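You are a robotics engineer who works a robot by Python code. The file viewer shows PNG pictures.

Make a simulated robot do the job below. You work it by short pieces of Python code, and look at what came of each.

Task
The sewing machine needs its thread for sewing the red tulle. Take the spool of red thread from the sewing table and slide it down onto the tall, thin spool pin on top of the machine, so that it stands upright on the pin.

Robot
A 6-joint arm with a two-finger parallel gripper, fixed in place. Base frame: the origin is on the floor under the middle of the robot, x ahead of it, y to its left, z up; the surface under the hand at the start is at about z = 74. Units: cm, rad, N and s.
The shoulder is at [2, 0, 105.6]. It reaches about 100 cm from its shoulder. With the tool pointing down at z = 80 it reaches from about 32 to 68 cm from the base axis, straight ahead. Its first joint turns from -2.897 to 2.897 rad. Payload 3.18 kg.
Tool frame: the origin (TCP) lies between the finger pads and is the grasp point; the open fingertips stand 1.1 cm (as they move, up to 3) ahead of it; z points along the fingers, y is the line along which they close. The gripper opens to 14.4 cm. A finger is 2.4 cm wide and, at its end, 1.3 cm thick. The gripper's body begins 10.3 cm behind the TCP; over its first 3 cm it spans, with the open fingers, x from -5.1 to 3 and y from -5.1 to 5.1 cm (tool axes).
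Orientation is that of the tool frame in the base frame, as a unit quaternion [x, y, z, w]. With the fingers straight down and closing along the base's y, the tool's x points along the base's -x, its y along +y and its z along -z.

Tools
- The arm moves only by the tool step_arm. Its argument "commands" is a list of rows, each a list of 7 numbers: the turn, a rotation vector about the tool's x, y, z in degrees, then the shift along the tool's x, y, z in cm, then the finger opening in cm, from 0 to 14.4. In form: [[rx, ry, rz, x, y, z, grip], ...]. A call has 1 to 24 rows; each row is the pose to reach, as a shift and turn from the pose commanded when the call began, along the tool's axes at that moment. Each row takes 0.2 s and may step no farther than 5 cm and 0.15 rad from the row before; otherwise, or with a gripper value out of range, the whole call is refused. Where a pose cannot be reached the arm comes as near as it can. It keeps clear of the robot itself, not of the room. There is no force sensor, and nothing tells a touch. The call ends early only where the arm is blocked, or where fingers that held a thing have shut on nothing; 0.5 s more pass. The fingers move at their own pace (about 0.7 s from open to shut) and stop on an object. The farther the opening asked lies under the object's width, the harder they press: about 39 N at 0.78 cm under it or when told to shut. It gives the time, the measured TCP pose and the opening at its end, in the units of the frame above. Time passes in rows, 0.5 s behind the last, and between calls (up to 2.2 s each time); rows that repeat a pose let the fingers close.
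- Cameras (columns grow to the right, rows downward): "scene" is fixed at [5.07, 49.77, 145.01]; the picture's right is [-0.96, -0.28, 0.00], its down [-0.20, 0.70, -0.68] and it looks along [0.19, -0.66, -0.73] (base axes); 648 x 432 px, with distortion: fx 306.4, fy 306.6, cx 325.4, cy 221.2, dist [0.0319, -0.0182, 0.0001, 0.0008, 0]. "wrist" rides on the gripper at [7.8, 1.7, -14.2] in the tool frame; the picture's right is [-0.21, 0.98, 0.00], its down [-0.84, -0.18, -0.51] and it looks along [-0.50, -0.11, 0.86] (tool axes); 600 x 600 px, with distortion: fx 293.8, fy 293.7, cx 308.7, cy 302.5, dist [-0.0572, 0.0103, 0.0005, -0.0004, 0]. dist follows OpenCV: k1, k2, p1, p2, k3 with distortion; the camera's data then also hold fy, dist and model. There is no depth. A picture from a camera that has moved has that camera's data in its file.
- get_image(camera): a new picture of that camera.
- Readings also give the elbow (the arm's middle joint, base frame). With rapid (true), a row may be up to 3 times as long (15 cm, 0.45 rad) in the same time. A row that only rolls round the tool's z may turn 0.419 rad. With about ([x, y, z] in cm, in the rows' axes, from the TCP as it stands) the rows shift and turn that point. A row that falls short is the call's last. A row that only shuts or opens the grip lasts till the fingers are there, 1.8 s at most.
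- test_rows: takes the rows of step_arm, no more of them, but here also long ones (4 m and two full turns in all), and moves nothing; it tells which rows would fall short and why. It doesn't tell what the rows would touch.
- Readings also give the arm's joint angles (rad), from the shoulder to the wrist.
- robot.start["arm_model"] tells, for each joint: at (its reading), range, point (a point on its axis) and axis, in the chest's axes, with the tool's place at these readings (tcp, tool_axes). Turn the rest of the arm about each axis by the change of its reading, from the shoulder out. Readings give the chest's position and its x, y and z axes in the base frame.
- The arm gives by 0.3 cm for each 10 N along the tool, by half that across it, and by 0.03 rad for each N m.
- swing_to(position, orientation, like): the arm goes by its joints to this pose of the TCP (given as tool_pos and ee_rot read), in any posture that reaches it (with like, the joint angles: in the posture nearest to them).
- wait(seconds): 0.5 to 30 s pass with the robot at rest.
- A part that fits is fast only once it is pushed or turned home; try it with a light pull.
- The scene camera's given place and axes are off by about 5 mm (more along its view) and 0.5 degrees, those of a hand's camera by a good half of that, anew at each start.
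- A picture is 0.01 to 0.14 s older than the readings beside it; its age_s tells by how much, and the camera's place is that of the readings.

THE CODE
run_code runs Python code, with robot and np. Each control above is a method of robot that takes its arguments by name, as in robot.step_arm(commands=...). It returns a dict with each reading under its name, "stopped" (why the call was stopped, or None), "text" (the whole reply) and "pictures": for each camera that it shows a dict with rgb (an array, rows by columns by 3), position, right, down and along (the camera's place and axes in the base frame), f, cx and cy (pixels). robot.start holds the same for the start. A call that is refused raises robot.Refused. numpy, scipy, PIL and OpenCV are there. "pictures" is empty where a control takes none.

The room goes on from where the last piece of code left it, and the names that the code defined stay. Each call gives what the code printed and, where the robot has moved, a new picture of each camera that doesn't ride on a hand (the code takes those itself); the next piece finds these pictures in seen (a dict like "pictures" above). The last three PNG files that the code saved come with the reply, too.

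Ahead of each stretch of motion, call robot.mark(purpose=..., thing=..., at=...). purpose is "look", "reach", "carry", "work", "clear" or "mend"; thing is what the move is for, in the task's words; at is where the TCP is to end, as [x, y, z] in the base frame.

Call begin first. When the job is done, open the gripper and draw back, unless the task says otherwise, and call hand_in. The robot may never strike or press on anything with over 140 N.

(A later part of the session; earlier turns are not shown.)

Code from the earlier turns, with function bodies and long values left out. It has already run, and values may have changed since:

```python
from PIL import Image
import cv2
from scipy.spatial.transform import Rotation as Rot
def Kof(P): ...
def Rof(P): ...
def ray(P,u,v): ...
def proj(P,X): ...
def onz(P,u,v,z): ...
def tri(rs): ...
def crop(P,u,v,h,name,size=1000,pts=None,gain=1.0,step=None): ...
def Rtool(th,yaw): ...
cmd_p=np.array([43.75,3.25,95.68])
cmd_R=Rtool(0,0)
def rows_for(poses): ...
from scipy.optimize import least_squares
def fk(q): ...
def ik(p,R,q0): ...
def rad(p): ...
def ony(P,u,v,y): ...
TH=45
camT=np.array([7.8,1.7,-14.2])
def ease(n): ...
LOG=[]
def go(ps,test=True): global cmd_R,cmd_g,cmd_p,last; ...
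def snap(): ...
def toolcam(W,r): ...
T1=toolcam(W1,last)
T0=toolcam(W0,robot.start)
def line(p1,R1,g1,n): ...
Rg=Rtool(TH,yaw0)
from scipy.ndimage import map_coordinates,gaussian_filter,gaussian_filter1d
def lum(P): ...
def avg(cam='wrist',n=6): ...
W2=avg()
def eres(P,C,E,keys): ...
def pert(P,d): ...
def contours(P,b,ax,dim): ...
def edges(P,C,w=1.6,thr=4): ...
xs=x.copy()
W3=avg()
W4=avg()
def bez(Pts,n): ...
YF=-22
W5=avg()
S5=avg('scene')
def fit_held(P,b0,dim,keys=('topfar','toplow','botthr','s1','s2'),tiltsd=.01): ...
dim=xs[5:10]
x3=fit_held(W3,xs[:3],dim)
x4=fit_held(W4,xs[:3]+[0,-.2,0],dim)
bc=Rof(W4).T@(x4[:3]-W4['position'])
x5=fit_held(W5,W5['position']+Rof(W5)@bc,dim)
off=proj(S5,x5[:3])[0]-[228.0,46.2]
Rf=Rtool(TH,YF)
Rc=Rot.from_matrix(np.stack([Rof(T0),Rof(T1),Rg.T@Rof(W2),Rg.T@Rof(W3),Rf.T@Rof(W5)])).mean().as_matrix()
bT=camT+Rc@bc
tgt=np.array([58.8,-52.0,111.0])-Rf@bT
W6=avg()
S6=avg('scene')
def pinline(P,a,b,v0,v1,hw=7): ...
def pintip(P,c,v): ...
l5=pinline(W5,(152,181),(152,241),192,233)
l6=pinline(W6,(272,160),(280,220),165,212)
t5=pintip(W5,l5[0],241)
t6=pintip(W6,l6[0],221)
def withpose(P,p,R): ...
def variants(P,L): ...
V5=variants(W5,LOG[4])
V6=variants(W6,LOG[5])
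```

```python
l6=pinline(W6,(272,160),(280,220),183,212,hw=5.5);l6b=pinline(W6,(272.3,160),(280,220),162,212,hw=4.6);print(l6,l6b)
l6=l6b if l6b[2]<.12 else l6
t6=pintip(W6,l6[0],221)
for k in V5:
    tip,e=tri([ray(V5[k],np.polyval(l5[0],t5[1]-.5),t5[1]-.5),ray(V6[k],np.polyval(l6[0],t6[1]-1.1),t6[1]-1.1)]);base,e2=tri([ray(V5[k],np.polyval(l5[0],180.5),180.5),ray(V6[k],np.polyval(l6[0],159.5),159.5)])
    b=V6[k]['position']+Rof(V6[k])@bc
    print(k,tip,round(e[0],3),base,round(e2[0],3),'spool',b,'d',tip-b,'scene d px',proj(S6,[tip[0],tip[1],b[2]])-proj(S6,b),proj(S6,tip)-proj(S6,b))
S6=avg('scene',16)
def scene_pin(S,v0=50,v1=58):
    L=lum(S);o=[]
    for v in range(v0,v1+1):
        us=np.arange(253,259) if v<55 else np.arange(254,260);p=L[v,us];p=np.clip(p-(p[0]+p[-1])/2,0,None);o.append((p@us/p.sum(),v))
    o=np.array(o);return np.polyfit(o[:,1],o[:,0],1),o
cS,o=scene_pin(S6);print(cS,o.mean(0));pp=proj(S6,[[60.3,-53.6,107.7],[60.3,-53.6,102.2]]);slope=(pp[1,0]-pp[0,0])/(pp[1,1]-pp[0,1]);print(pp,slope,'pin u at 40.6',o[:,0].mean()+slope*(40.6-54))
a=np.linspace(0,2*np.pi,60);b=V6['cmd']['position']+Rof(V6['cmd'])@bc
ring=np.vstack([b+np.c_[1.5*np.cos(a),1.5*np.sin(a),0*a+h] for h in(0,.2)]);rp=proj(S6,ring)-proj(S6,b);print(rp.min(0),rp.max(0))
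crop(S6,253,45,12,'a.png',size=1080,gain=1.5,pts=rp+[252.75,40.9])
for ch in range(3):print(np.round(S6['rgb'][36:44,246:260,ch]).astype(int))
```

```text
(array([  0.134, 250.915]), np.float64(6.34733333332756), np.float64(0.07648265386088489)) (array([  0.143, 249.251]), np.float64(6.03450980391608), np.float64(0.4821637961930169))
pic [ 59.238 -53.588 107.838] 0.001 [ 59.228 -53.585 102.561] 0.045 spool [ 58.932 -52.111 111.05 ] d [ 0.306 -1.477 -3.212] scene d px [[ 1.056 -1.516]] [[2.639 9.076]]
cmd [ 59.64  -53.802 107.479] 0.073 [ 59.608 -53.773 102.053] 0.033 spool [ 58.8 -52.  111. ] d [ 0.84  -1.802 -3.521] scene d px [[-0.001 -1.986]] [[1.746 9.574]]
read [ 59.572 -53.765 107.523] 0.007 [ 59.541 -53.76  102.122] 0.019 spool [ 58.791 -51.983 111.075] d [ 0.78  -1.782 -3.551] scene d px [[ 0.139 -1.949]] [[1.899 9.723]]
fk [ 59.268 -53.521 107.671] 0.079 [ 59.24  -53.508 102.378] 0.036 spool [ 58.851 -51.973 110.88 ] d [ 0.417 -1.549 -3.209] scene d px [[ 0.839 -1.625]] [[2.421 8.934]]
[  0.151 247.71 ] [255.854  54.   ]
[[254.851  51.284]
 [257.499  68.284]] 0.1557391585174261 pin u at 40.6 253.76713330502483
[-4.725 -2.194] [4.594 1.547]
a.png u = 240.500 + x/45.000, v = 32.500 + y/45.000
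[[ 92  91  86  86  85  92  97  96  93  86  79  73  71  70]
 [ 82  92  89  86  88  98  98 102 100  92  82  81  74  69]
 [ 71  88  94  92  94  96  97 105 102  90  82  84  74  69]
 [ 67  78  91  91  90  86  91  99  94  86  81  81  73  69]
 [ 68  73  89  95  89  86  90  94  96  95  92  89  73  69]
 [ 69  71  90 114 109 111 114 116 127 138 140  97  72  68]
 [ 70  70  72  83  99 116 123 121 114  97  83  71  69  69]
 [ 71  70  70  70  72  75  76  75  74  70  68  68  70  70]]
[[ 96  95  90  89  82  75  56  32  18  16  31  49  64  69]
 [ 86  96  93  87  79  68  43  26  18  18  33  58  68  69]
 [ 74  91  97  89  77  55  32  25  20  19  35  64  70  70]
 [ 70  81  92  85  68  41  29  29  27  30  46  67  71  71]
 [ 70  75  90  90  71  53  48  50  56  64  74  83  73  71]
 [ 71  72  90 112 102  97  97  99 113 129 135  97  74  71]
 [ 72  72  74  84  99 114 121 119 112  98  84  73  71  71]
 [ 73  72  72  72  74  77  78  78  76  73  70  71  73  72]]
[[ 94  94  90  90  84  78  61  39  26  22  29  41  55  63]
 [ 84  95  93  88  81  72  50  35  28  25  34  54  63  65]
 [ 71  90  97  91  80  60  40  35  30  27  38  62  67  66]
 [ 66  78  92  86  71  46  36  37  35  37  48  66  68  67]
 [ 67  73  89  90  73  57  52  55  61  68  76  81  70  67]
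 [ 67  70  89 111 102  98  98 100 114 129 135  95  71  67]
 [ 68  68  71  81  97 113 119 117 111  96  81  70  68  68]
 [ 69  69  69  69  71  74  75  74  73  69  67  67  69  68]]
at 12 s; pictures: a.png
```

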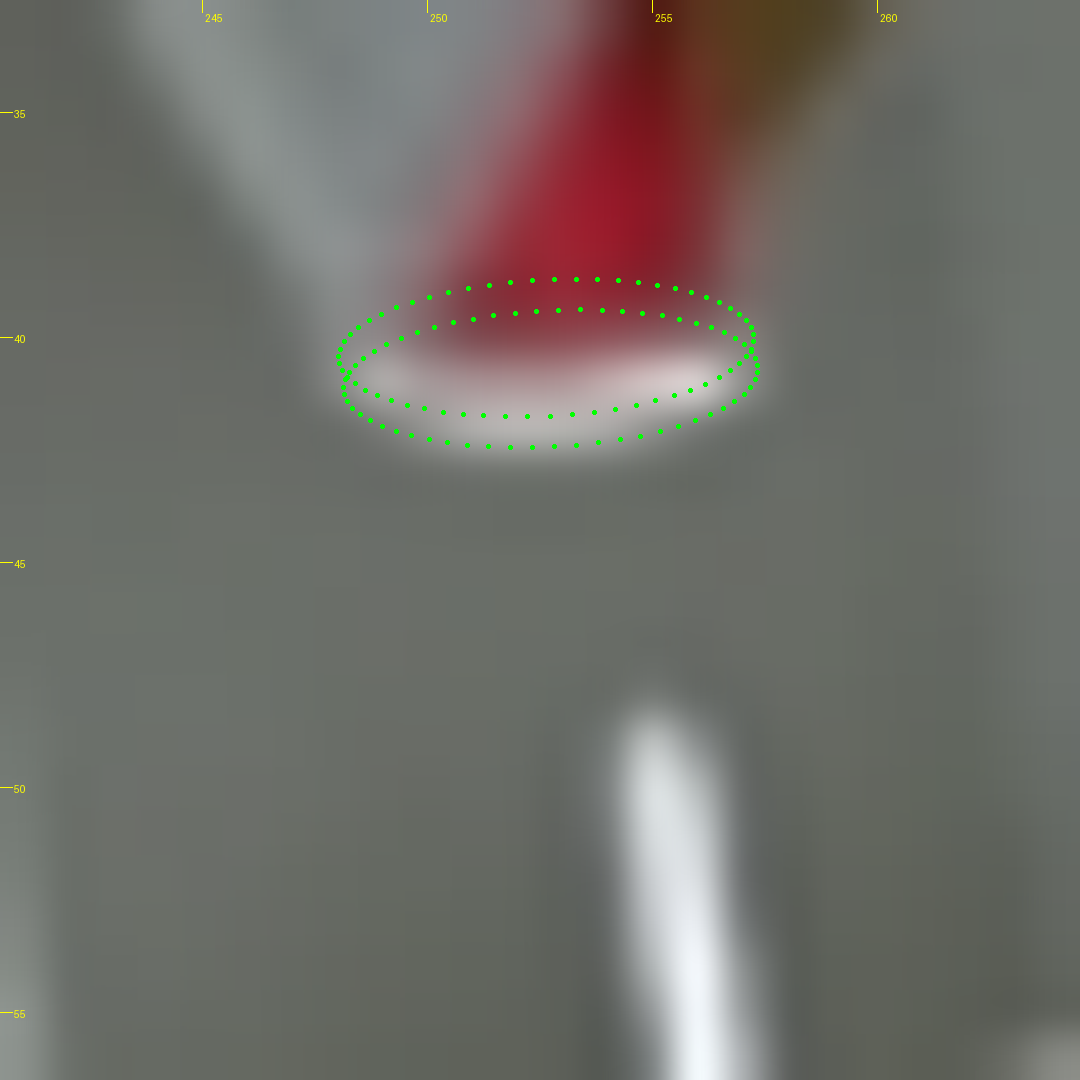

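```python
tgt=cmd_p+[0.40,-1.53,-1.85]
robot.mark(purpose='carry',thing='spool of red thread',at=[float(x) for x in tgt])
go(line(tgt,Rf,1.9,4));W7,S7=snap();W7=avg();S7=avg('scene',16)
crop(W7,300,235,50,'a.png',size=1000)
print(W7['position'],cmd_p+cmd_R@camT)
crop(S7,255,50,12,'b.png',size=1080,gain=1.5)
print(np.round(lum(S7)[42:54,247:262]).astype(int))
```

```text
time_s: 13.6
tool_pos: [57.71, -52.78, 112.61]
ee_rot: [0.176, 0.907, -0.074, 0.376]
finger_gap: 3.0
joint angles: [0.873, 0.618, 0.0, 1.187, 0.546, 0.688, -0.799]
elbow: [18.53, -19.89, 135.28]
joints allow a turn about the tool's z of: [3.84, -2.094]
chest position: [-0.01, 0.04, 105.62]
chest axes: [[1.0, 0.0, 0.0], [0.0, 1.0, 0.0], [0.0, 0.0, 1.0]] | stopped: None
pos err [-0.017 -0.018  0.042] rot err [-0.12  -0.01  -0.008]
a.png u = 249.500 + x/10.000, v = 184.500 + y/10.000
[ 43.85 -45.55 117.11] [ 43.941 -45.358 117.094]
b.png u = 242.500 + x/45.000, v = 37.500 + y/45.000
[[ 69  80  95  96  93  88  75  56  49  43  43  58  70  70  70]
 [ 69  73  88  98  93  84  62  48  46  44  48  60  71  70  69]
 [ 70  70  76  89  87  78  62  62  66  71  84  85  76  70  69]
 [ 71  71  72  90 107 114 116 124 130 133 136 117  83  70  69]
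 [ 71  71  70  75 103 124 137 145 150 140 118  88  71  69  69]
 [ 72  72  70  70  73  76  77  78  79  76  73  69  70  69  68]
 [ 72  72  71  71  70  68  67  67  78  67  67  70  70  68  68]
 [ 72  72  71  71  70  69  68  81 126  93  68  69  70  68  67]
 [ 72  71  70  70  70  69  67  87 149 121  72  67  69  67  66]
 [ 71  71  70  70  69  69  66  82 147 137  74  65  67  66  65]
 [ 71  70  69  68  68  68  64  74 138 145  76  63  66  66  65]
 [ 70  69  68  68  68  67  64  71 132 156  83  62  65  65  64]]
at 14 s; pictures: scene, w.png, a.png, b.png
```

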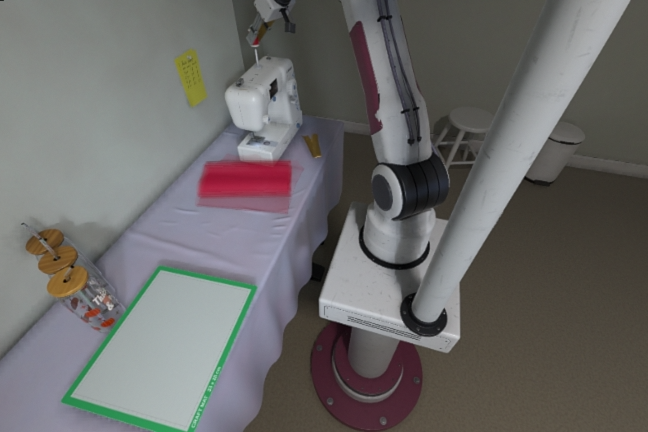

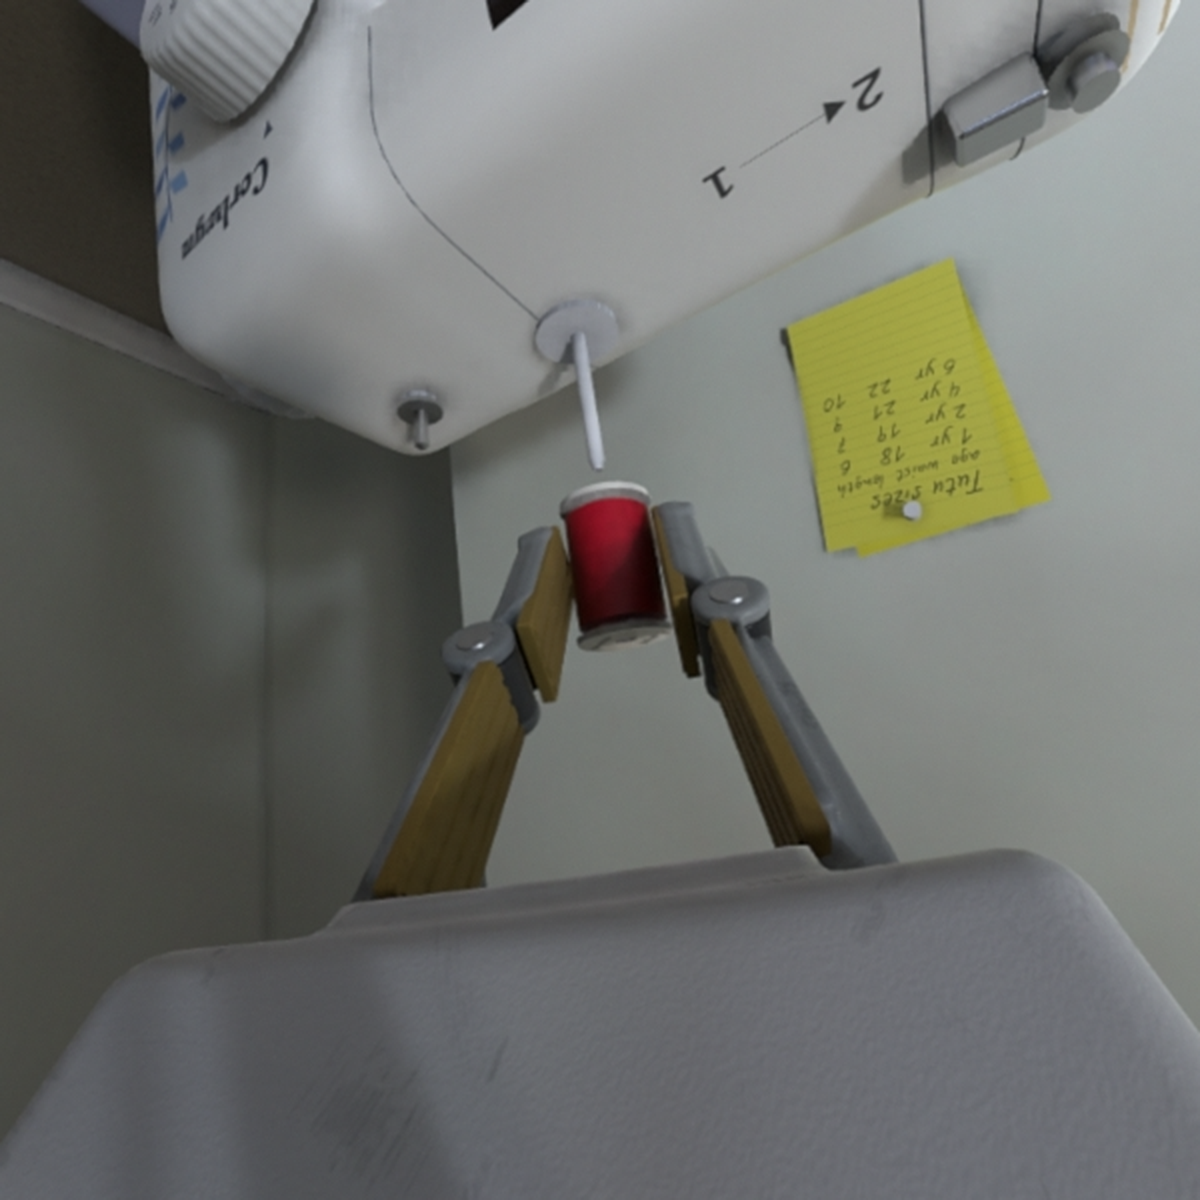

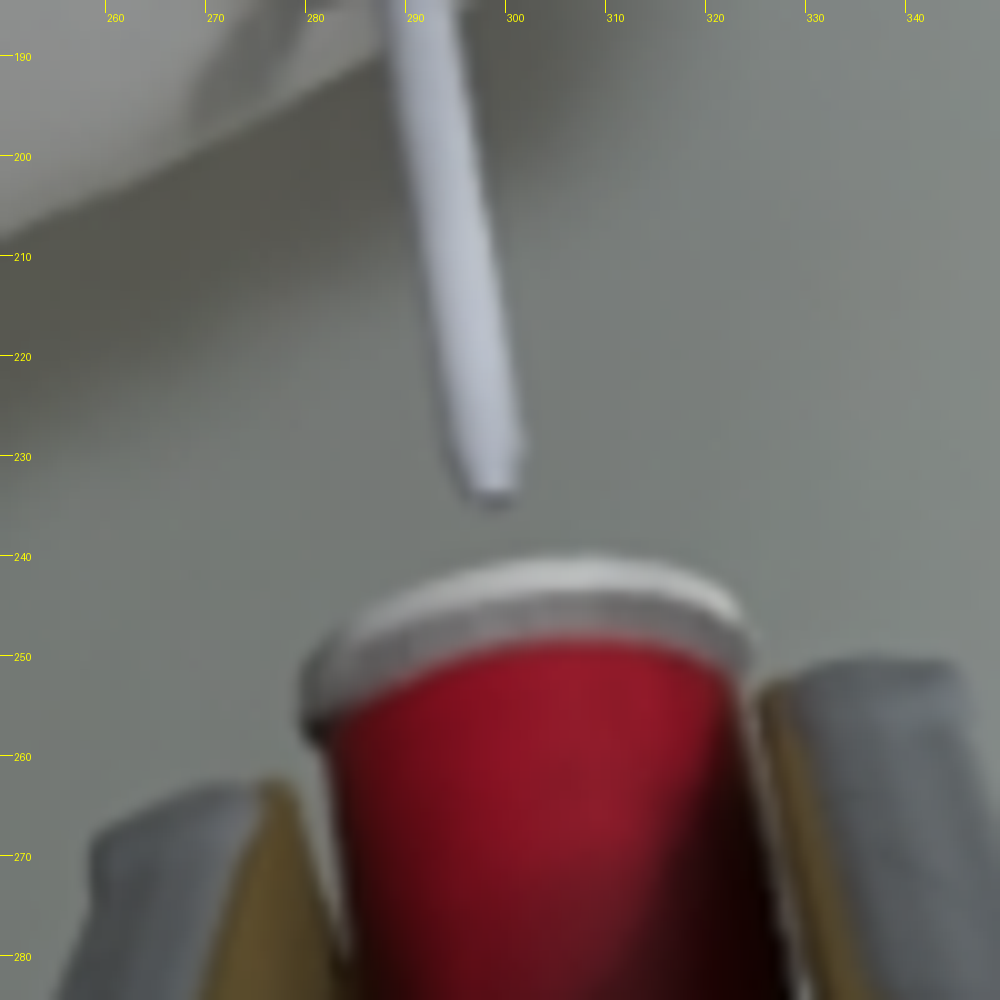

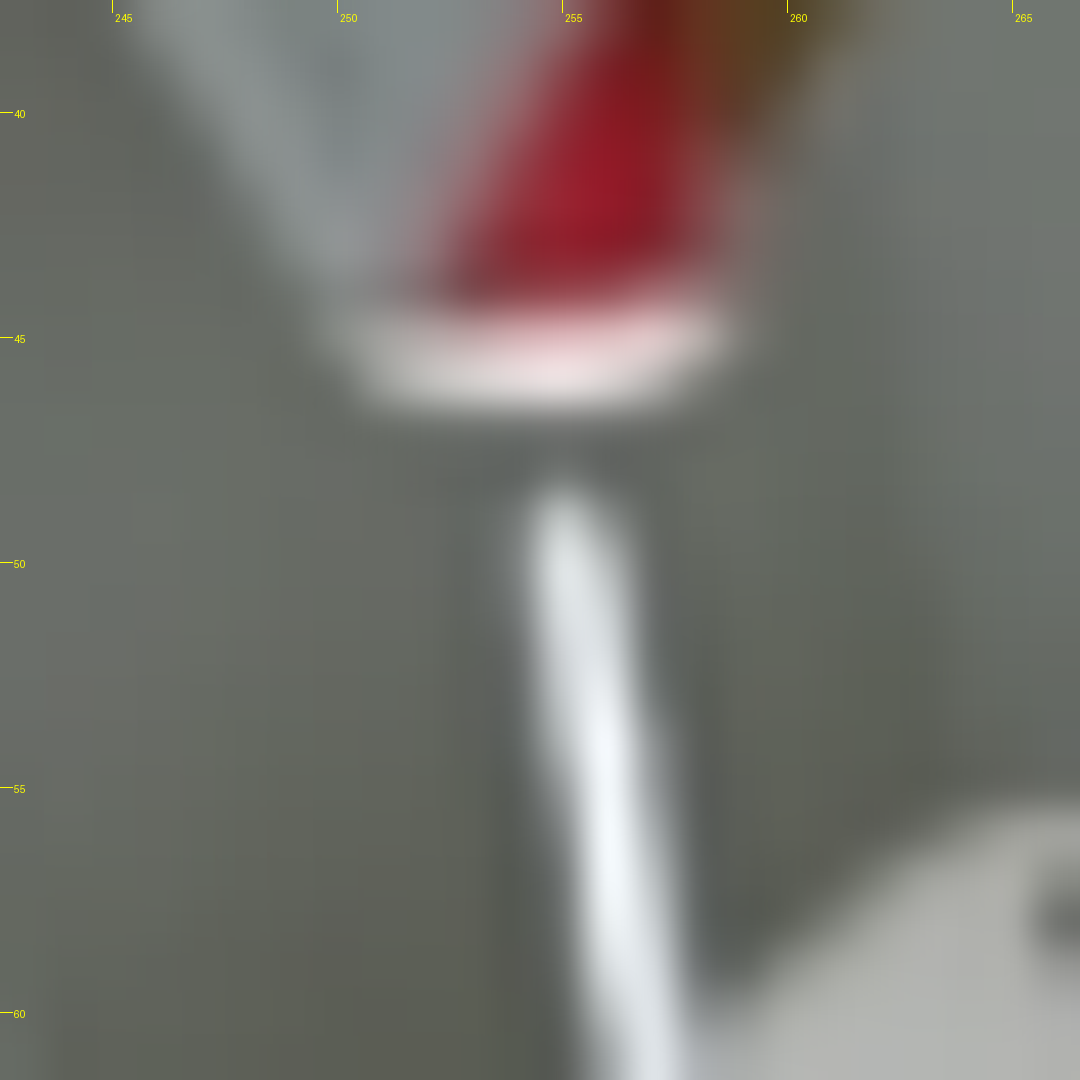

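```python
p7=cmd_p.copy();c=np.array([-.13,.05,0])
robot.mark(purpose='carry',thing='spool of red thread onto the spool pin',at=[float(x) for x in p7+c+[0,0,-6.5]])
go([(p7+c*k+[0,0,-z],Rf,1.9) for k,z in[(.8,.35),(1,.7),(1,1.05),(1,1.4),(1,1.7)]]);W8,S8=snap();W8=avg();S8=avg('scene',16)
def side(Ps,u,v,hu,hv,name,k=6,gain=1.2):
    Image.fromarray(np.hstack([cv2.resize(np.clip(P['rgb'][v-hv:v+hv,u-hu:u+hu]*gain,0,255).astype(np.uint8),None,fx=k,fy=k,interpolation=cv2.INTER_CUBIC) for P in Ps])).save(name)
side([W7,W8],303,245,50,95,'a.png');side([S7,S8],255,50,15,22,'b.png',k=22,gain=1.5)
print(W8['position'],cmd_p+cmd_R@camT)
print(np.round(lum(S8)[46:58,247:262]).astype(int))
def shift(Pa,Pb,u0,u1,v0,v1,init=(0,0)):
    M=np.array([[1,0,u0+init[0]],[0,1,v0+init[1]]],np.float32)
    cc,M=cv2.findTransformECC(lum(Pa)[v0:v1,u0:u1].astype(np.float32),lum(Pb).astype(np.float32),M,cv2.MOTION_TRANSLATION,(3,100,1e-6),None,1);return M[:,2]-[u0,v0],round(cc,3)
print('spool in hand',shift(W7,W8,312,328,240,262),shift(W7,W8,276,292,245,268),shift(W7,W8,284,338,300,330))
print('hand in scene',shift(S7,S8,243,264,25,44,(.8,5.5)),'expected',proj(S8,cmd_p+Rf@bT)-proj(S8,p7+Rf@bT))
```

```text
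time_s: 15.0
tool_pos: [57.69, -52.72, 110.86]
ee_rot: [0.176, 0.906, -0.075, 0.377]
finger_gap: 3.0
joint angles: [0.873, 0.621, 0.0, 1.232, 0.583, 0.644, -0.845]
elbow: [18.45, -20.22, 135.59]
joints allow a turn about the tool's z of: [3.84, -2.094]
chest position: [-0.01, 0.04, 105.62]
chest axes: [[1.0, 0.0, 0.0], [0.0, 1.0, 0.0], [0.0, 0.0, 1.0]] | stopped: None
pos err [ 0.093 -0.008 -0.008] rot err [-0.253 -0.137 -0.063]
[ 43.77 -45.33 115.33] [ 43.811 -45.308 115.394]
[[ 69  81  94  94  90  90  88  86  76  56  42  41  48  55  68]
 [ 69  73  87  97  93  91  87  80  64  51  44  44  56  63  65]
 [ 69  68  77  93  99  95  88  71  55  50  44  45  59  66  66]
 [ 70  69  70  84 102  92  81  61  51  51  54  68  86  69  65]
 [ 70  69  67  71  87  81  72  63  62  70  90 116 122  77  64]
 [ 70  69  67  68  88 105  97  90  93 111 122 134 112  71  63]
 [ 69  68  68  65  68  80  88 102 123 137  98  79  69  63  63]
 [ 69  68  67  65  64  64  63  68 100 132  76  58  62  63  63]
 [ 68  67  66  66  65  64  62  61  91 143  87  61  63  64  63]
 [ 68  67  66  65  65  65  63  60  83 147 100  63  63  64  63]
 [ 67  66  65  65  65  64  63  60  83 152 113  65  62  63  62]
 [ 66  65  65  64  64  64  63  58  77 157 126  67  60  61  65]]
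spool in hand (array([-0.024, -0.022]), 0.999) (array([0.009, 0.016]), 1.0) (array([ 0.018, -0.042]), 1.0)
hand in scene (array([1.122, 5.921]), 0.968) expected [[1.112 5.605]]
at 15 s; pictures: scene, w.png, a.png, b.png
```

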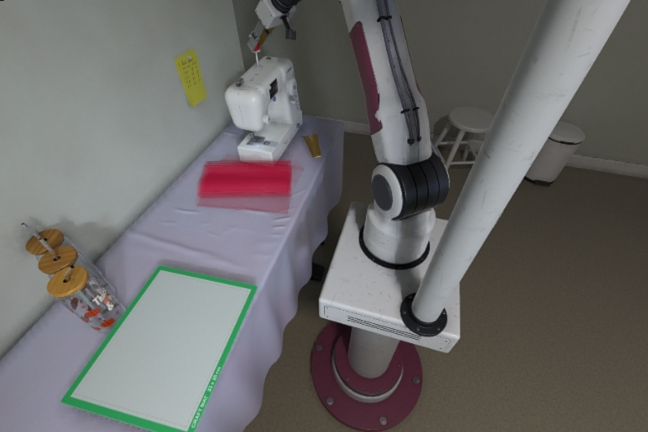

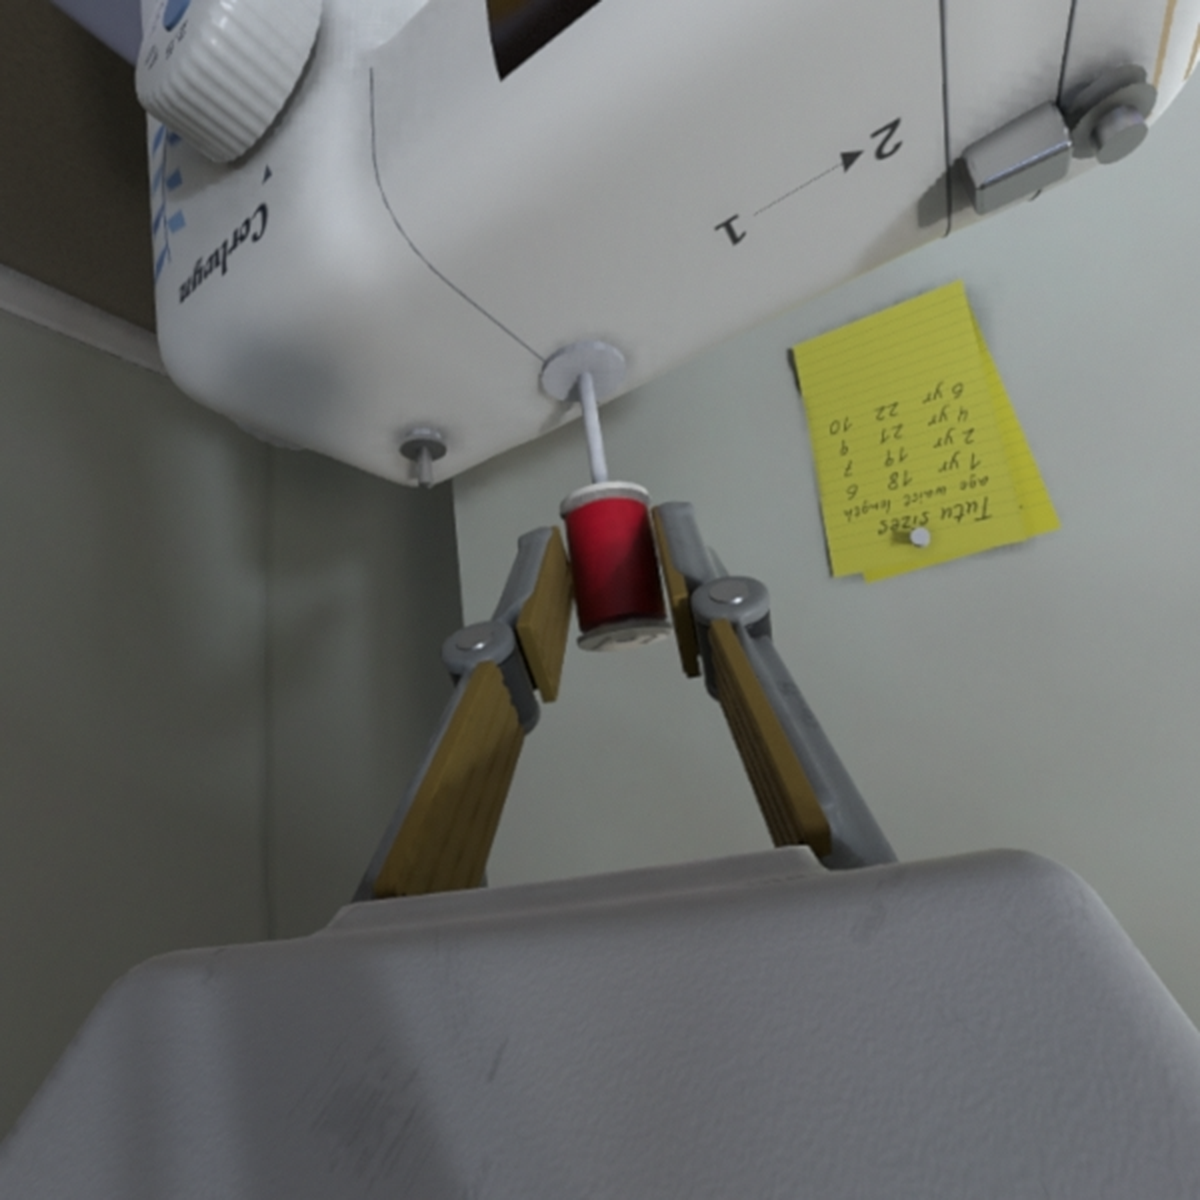

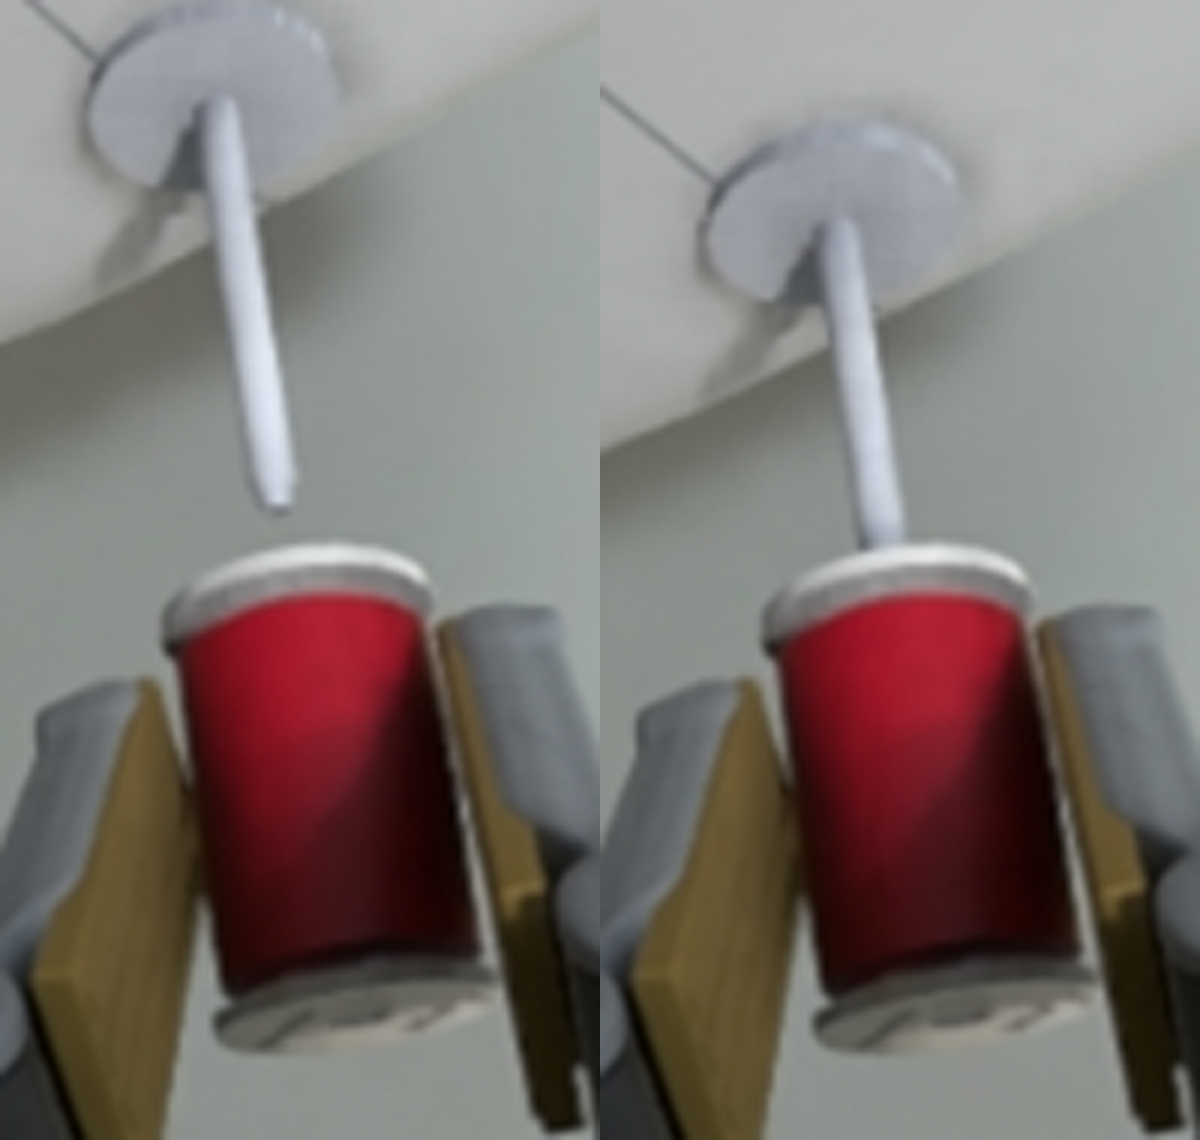

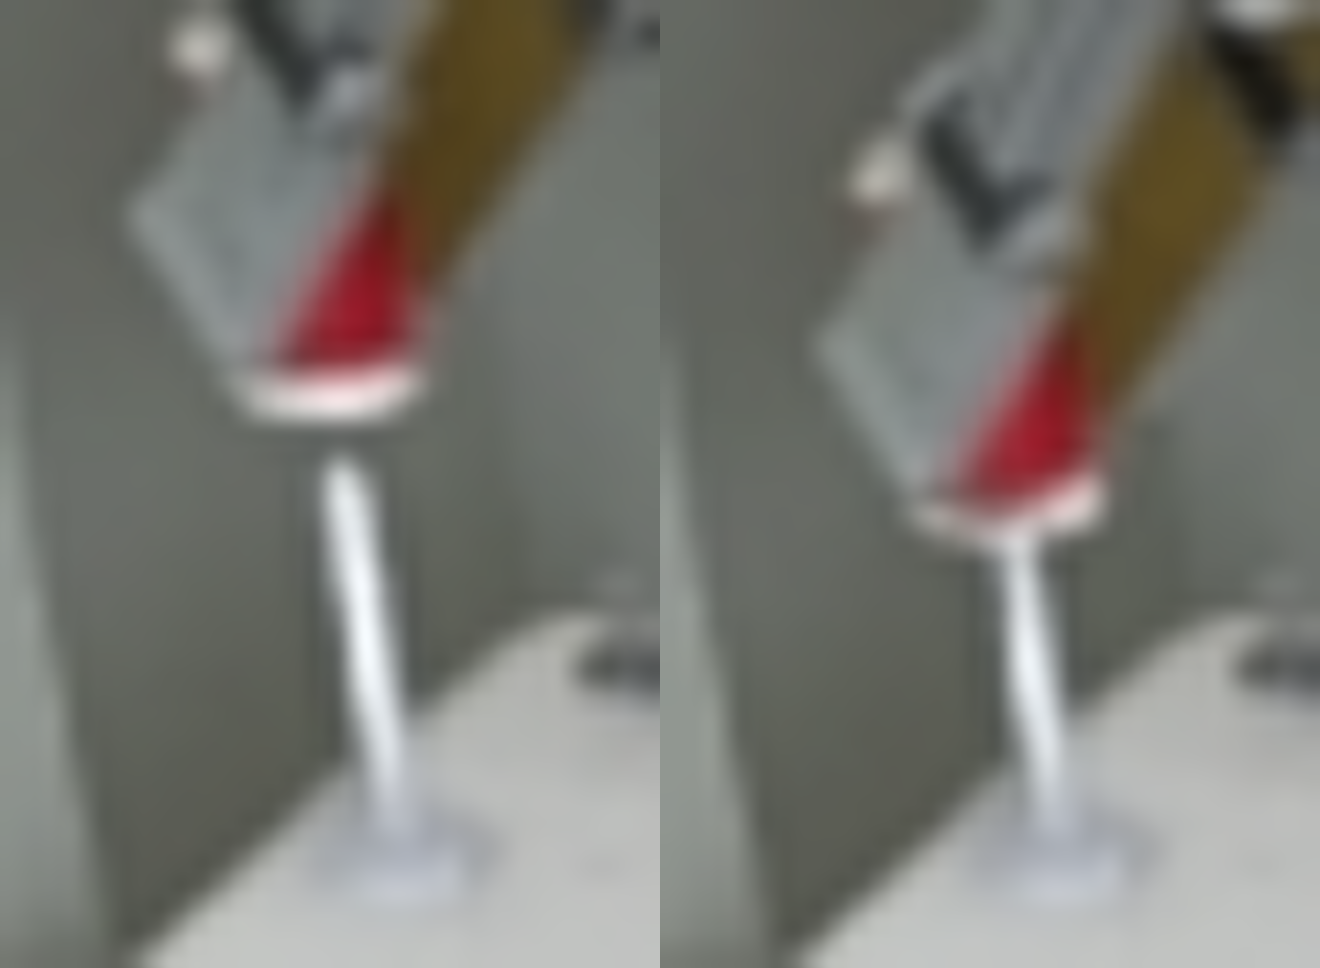

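```python
b8=W8['position']+Rof(W8)@bc;D=np.linalg.norm((b8-W8['position'])[:2])
o,d=ray(W8,293.2,188.0);zb=o[2]+d[2]*D/np.linalg.norm(d[:2]);gap=b8[2]-.06-zb;print('gap',gap)
assert 4.3<gap<5.2
dz=min(gap,4.8)-.03;p8=cmd_p.copy()
robot.mark(purpose='carry',thing='spool of red thread down the spool pin',at=[float(x) for x in p8-[0,0,dz]])
go([(p8-[0,0,dz*k],Rf,1.9) for k in(.09,.21,.36,.52,.67,.8,.9,.96,1)]);W9,S9=snap();W9=avg();S9=avg('scene',16)
side([W8,W9],305,275,50,85,'a.png');side([S8,S9],256,55,15,22,'b.png',k=22,gain=1.5)
print(W9['position'],cmd_p+cmd_R@camT)
```

```text
gap 4.859017975725351
time_s: 17.2
tool_pos: [57.68, -52.75, 106.25]
ee_rot: [0.176, 0.907, -0.075, 0.376]
finger_gap: 3.0
joint angles: [0.873, 0.653, 0.0, 1.318, 0.682, 0.55, -0.967]
elbow: [19.44, -20.64, 134.24]
joints allow a turn about the tool's z of: [4.014, -1.92]
chest position: [0.0, 0.04, 105.62]
chest axes: [[1.0, 0.0, -0.0001], [0.0, 1.0, 0.0], [0.0001, 0.0, 1.0]] | stopped: None
pos err [ 0.083 -0.038  0.152] rot err [-0.224  0.01  -0.051]
[ 43.87 -45.54 110.68] [ 43.811 -45.308 110.624]
at 17 s; pictures: scene, w.png, a.png, b.png
```

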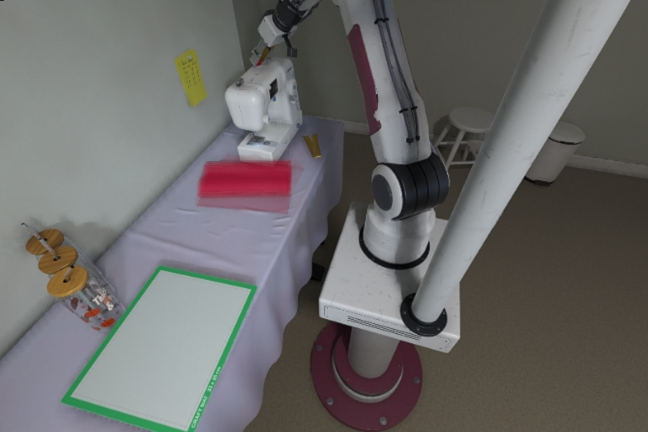

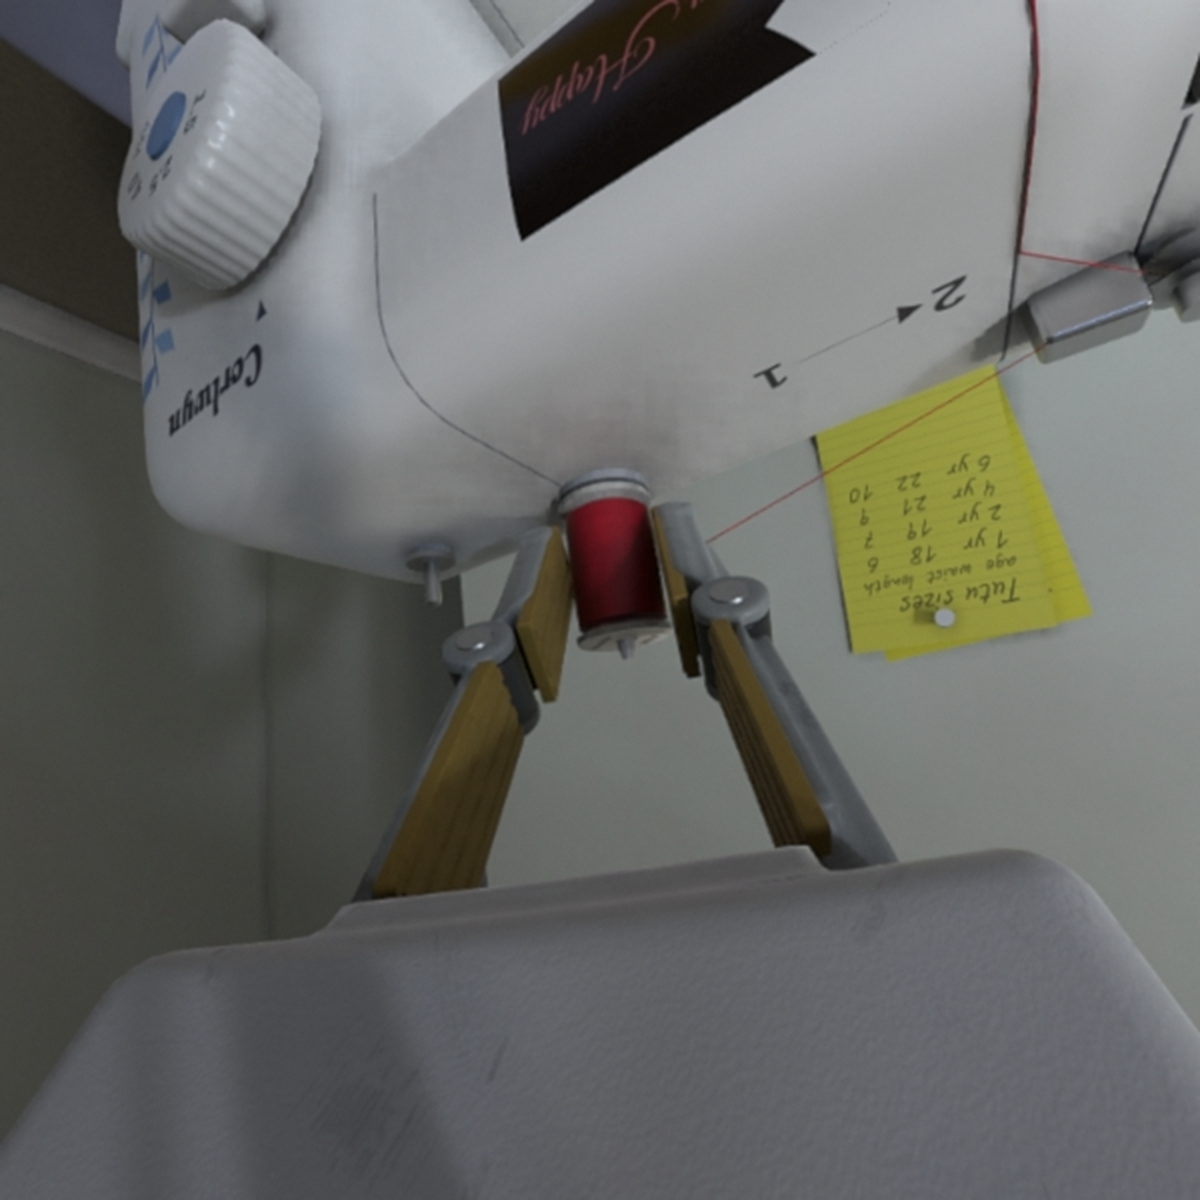

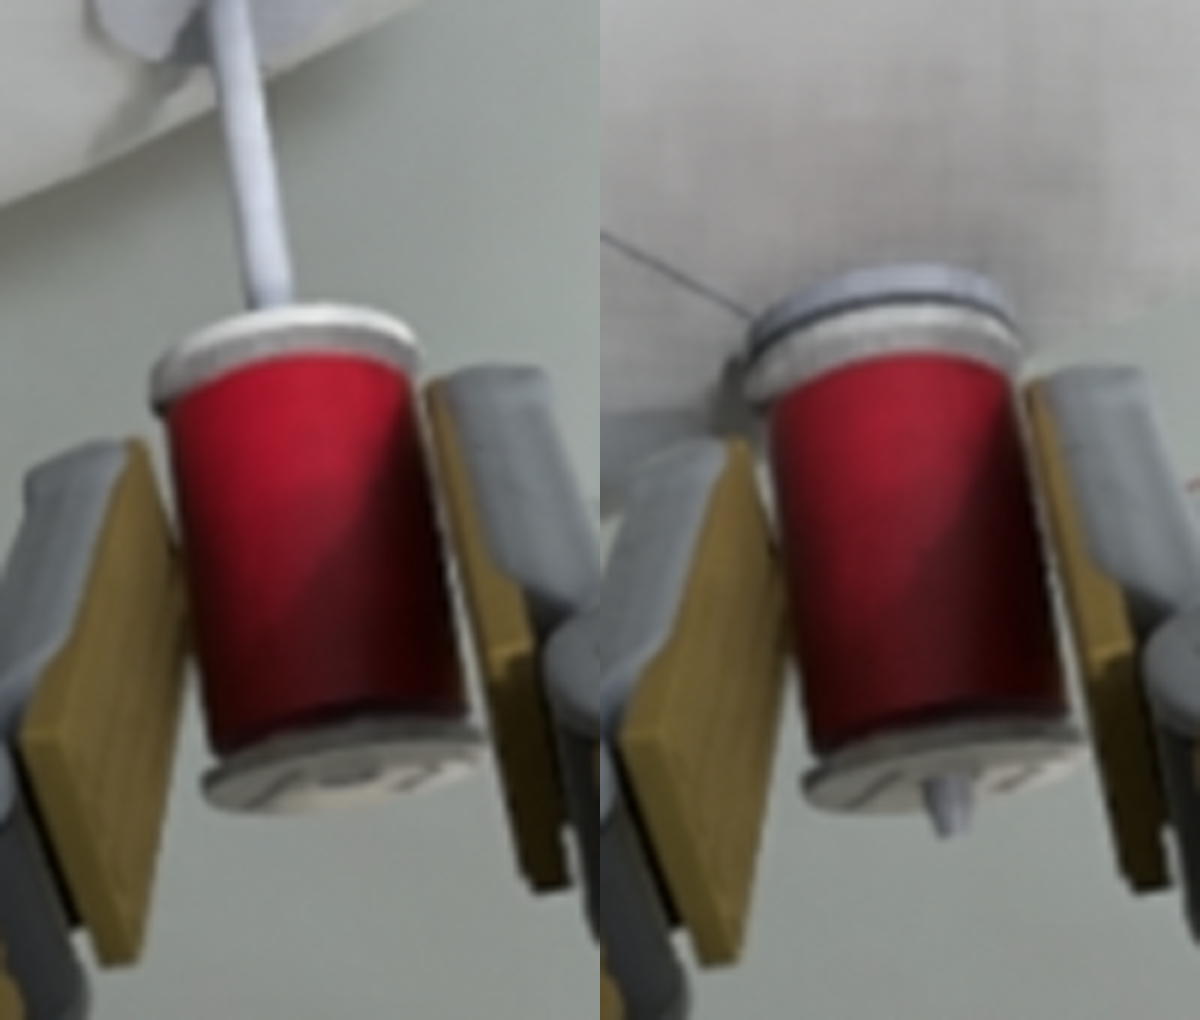

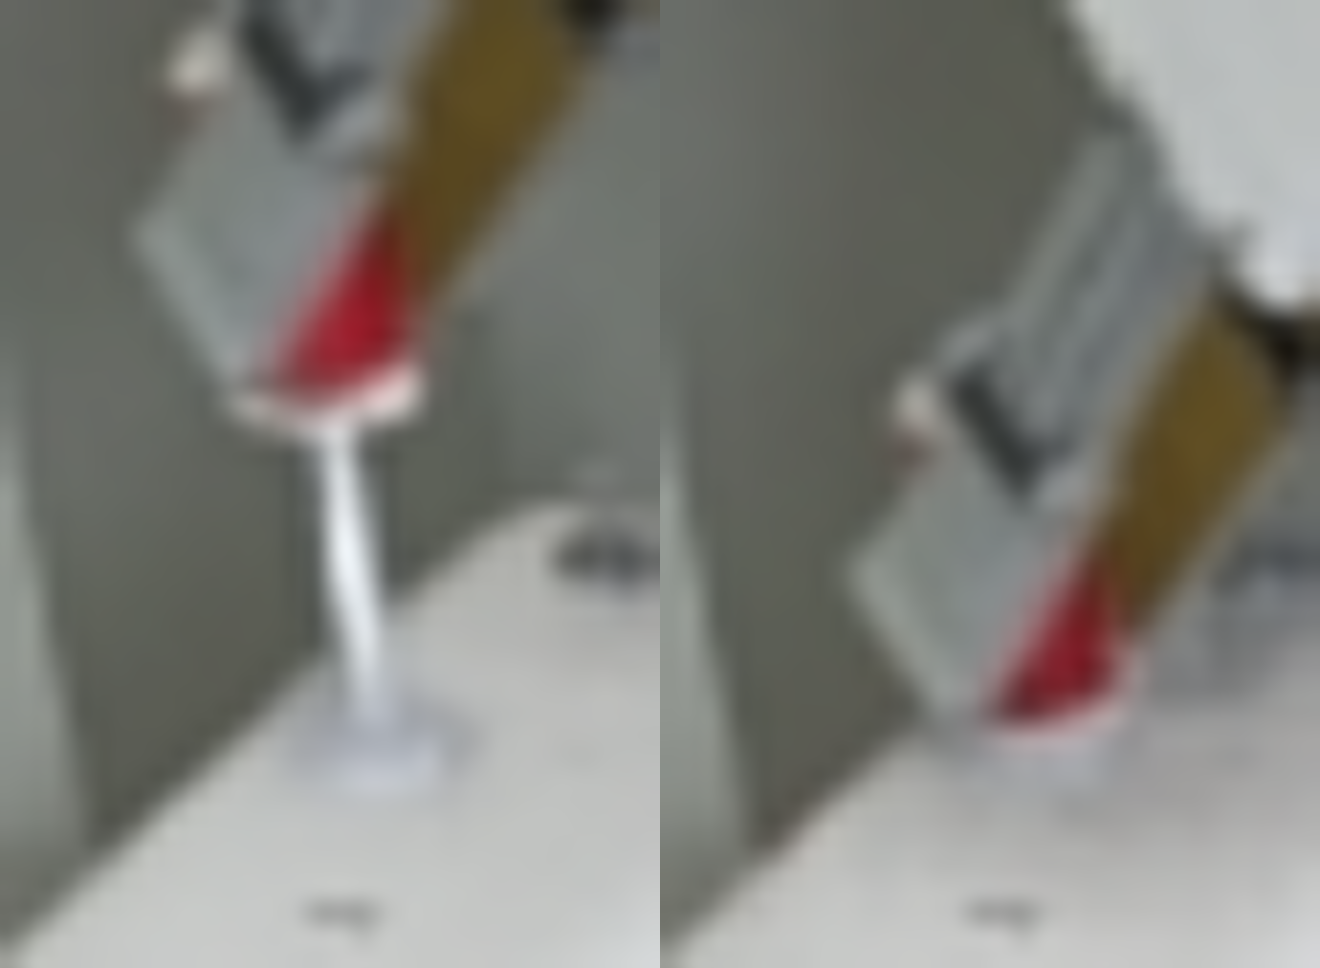

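```python
p9=cmd_p.copy();end=p9-14*Rf[:,2]
robot.mark(purpose='clear',thing='spool of red thread',at=[float(x) for x in end])
go([(p9,Rf,6.0)]+[(p9+(end-p9)*t,Rf,6.0+2.5*t) for t in ease(6)]);W10,S10=snap();W10=avg();S10=avg('scene')
u,v=proj(W10,[59.2,-53.5,105])[0];crop(W10,u,v,45,'a.png',size=900);crop(S10,260,60,40,'b.png',size=960,gain=1.3)
```

```text
time_s: 19.6
tool_pos: [48.43, -49.1, 115.94]
ee_rot: [0.174, 0.908, -0.074, 0.375]
finger_gap: 8.52
joint angles: [0.965, 0.37, 0.0, 1.497, 0.654, 0.691, -0.976]
elbow: [12.25, -14.54, 140.93]
joints allow a turn about the tool's z of: [3.84, -1.92]
chest position: [-0.01, 0.04, 105.62]
chest axes: [[1.0, 0.0, 0.0], [0.0, 1.0, 0.0], [0.0, 0.0, 1.0]] | stopped: None
pos err [ 0.011 -0.097 -0.058] rot err [-0.178  0.154  0.212]
a.png u = 265.500 + x/10.000, v = 179.500 + y/10.000
b.png u = 219.500 + x/12.000, v = 19.500 + y/12.000
at 20 s; pictures: scene, w.png, a.png, b.png
```

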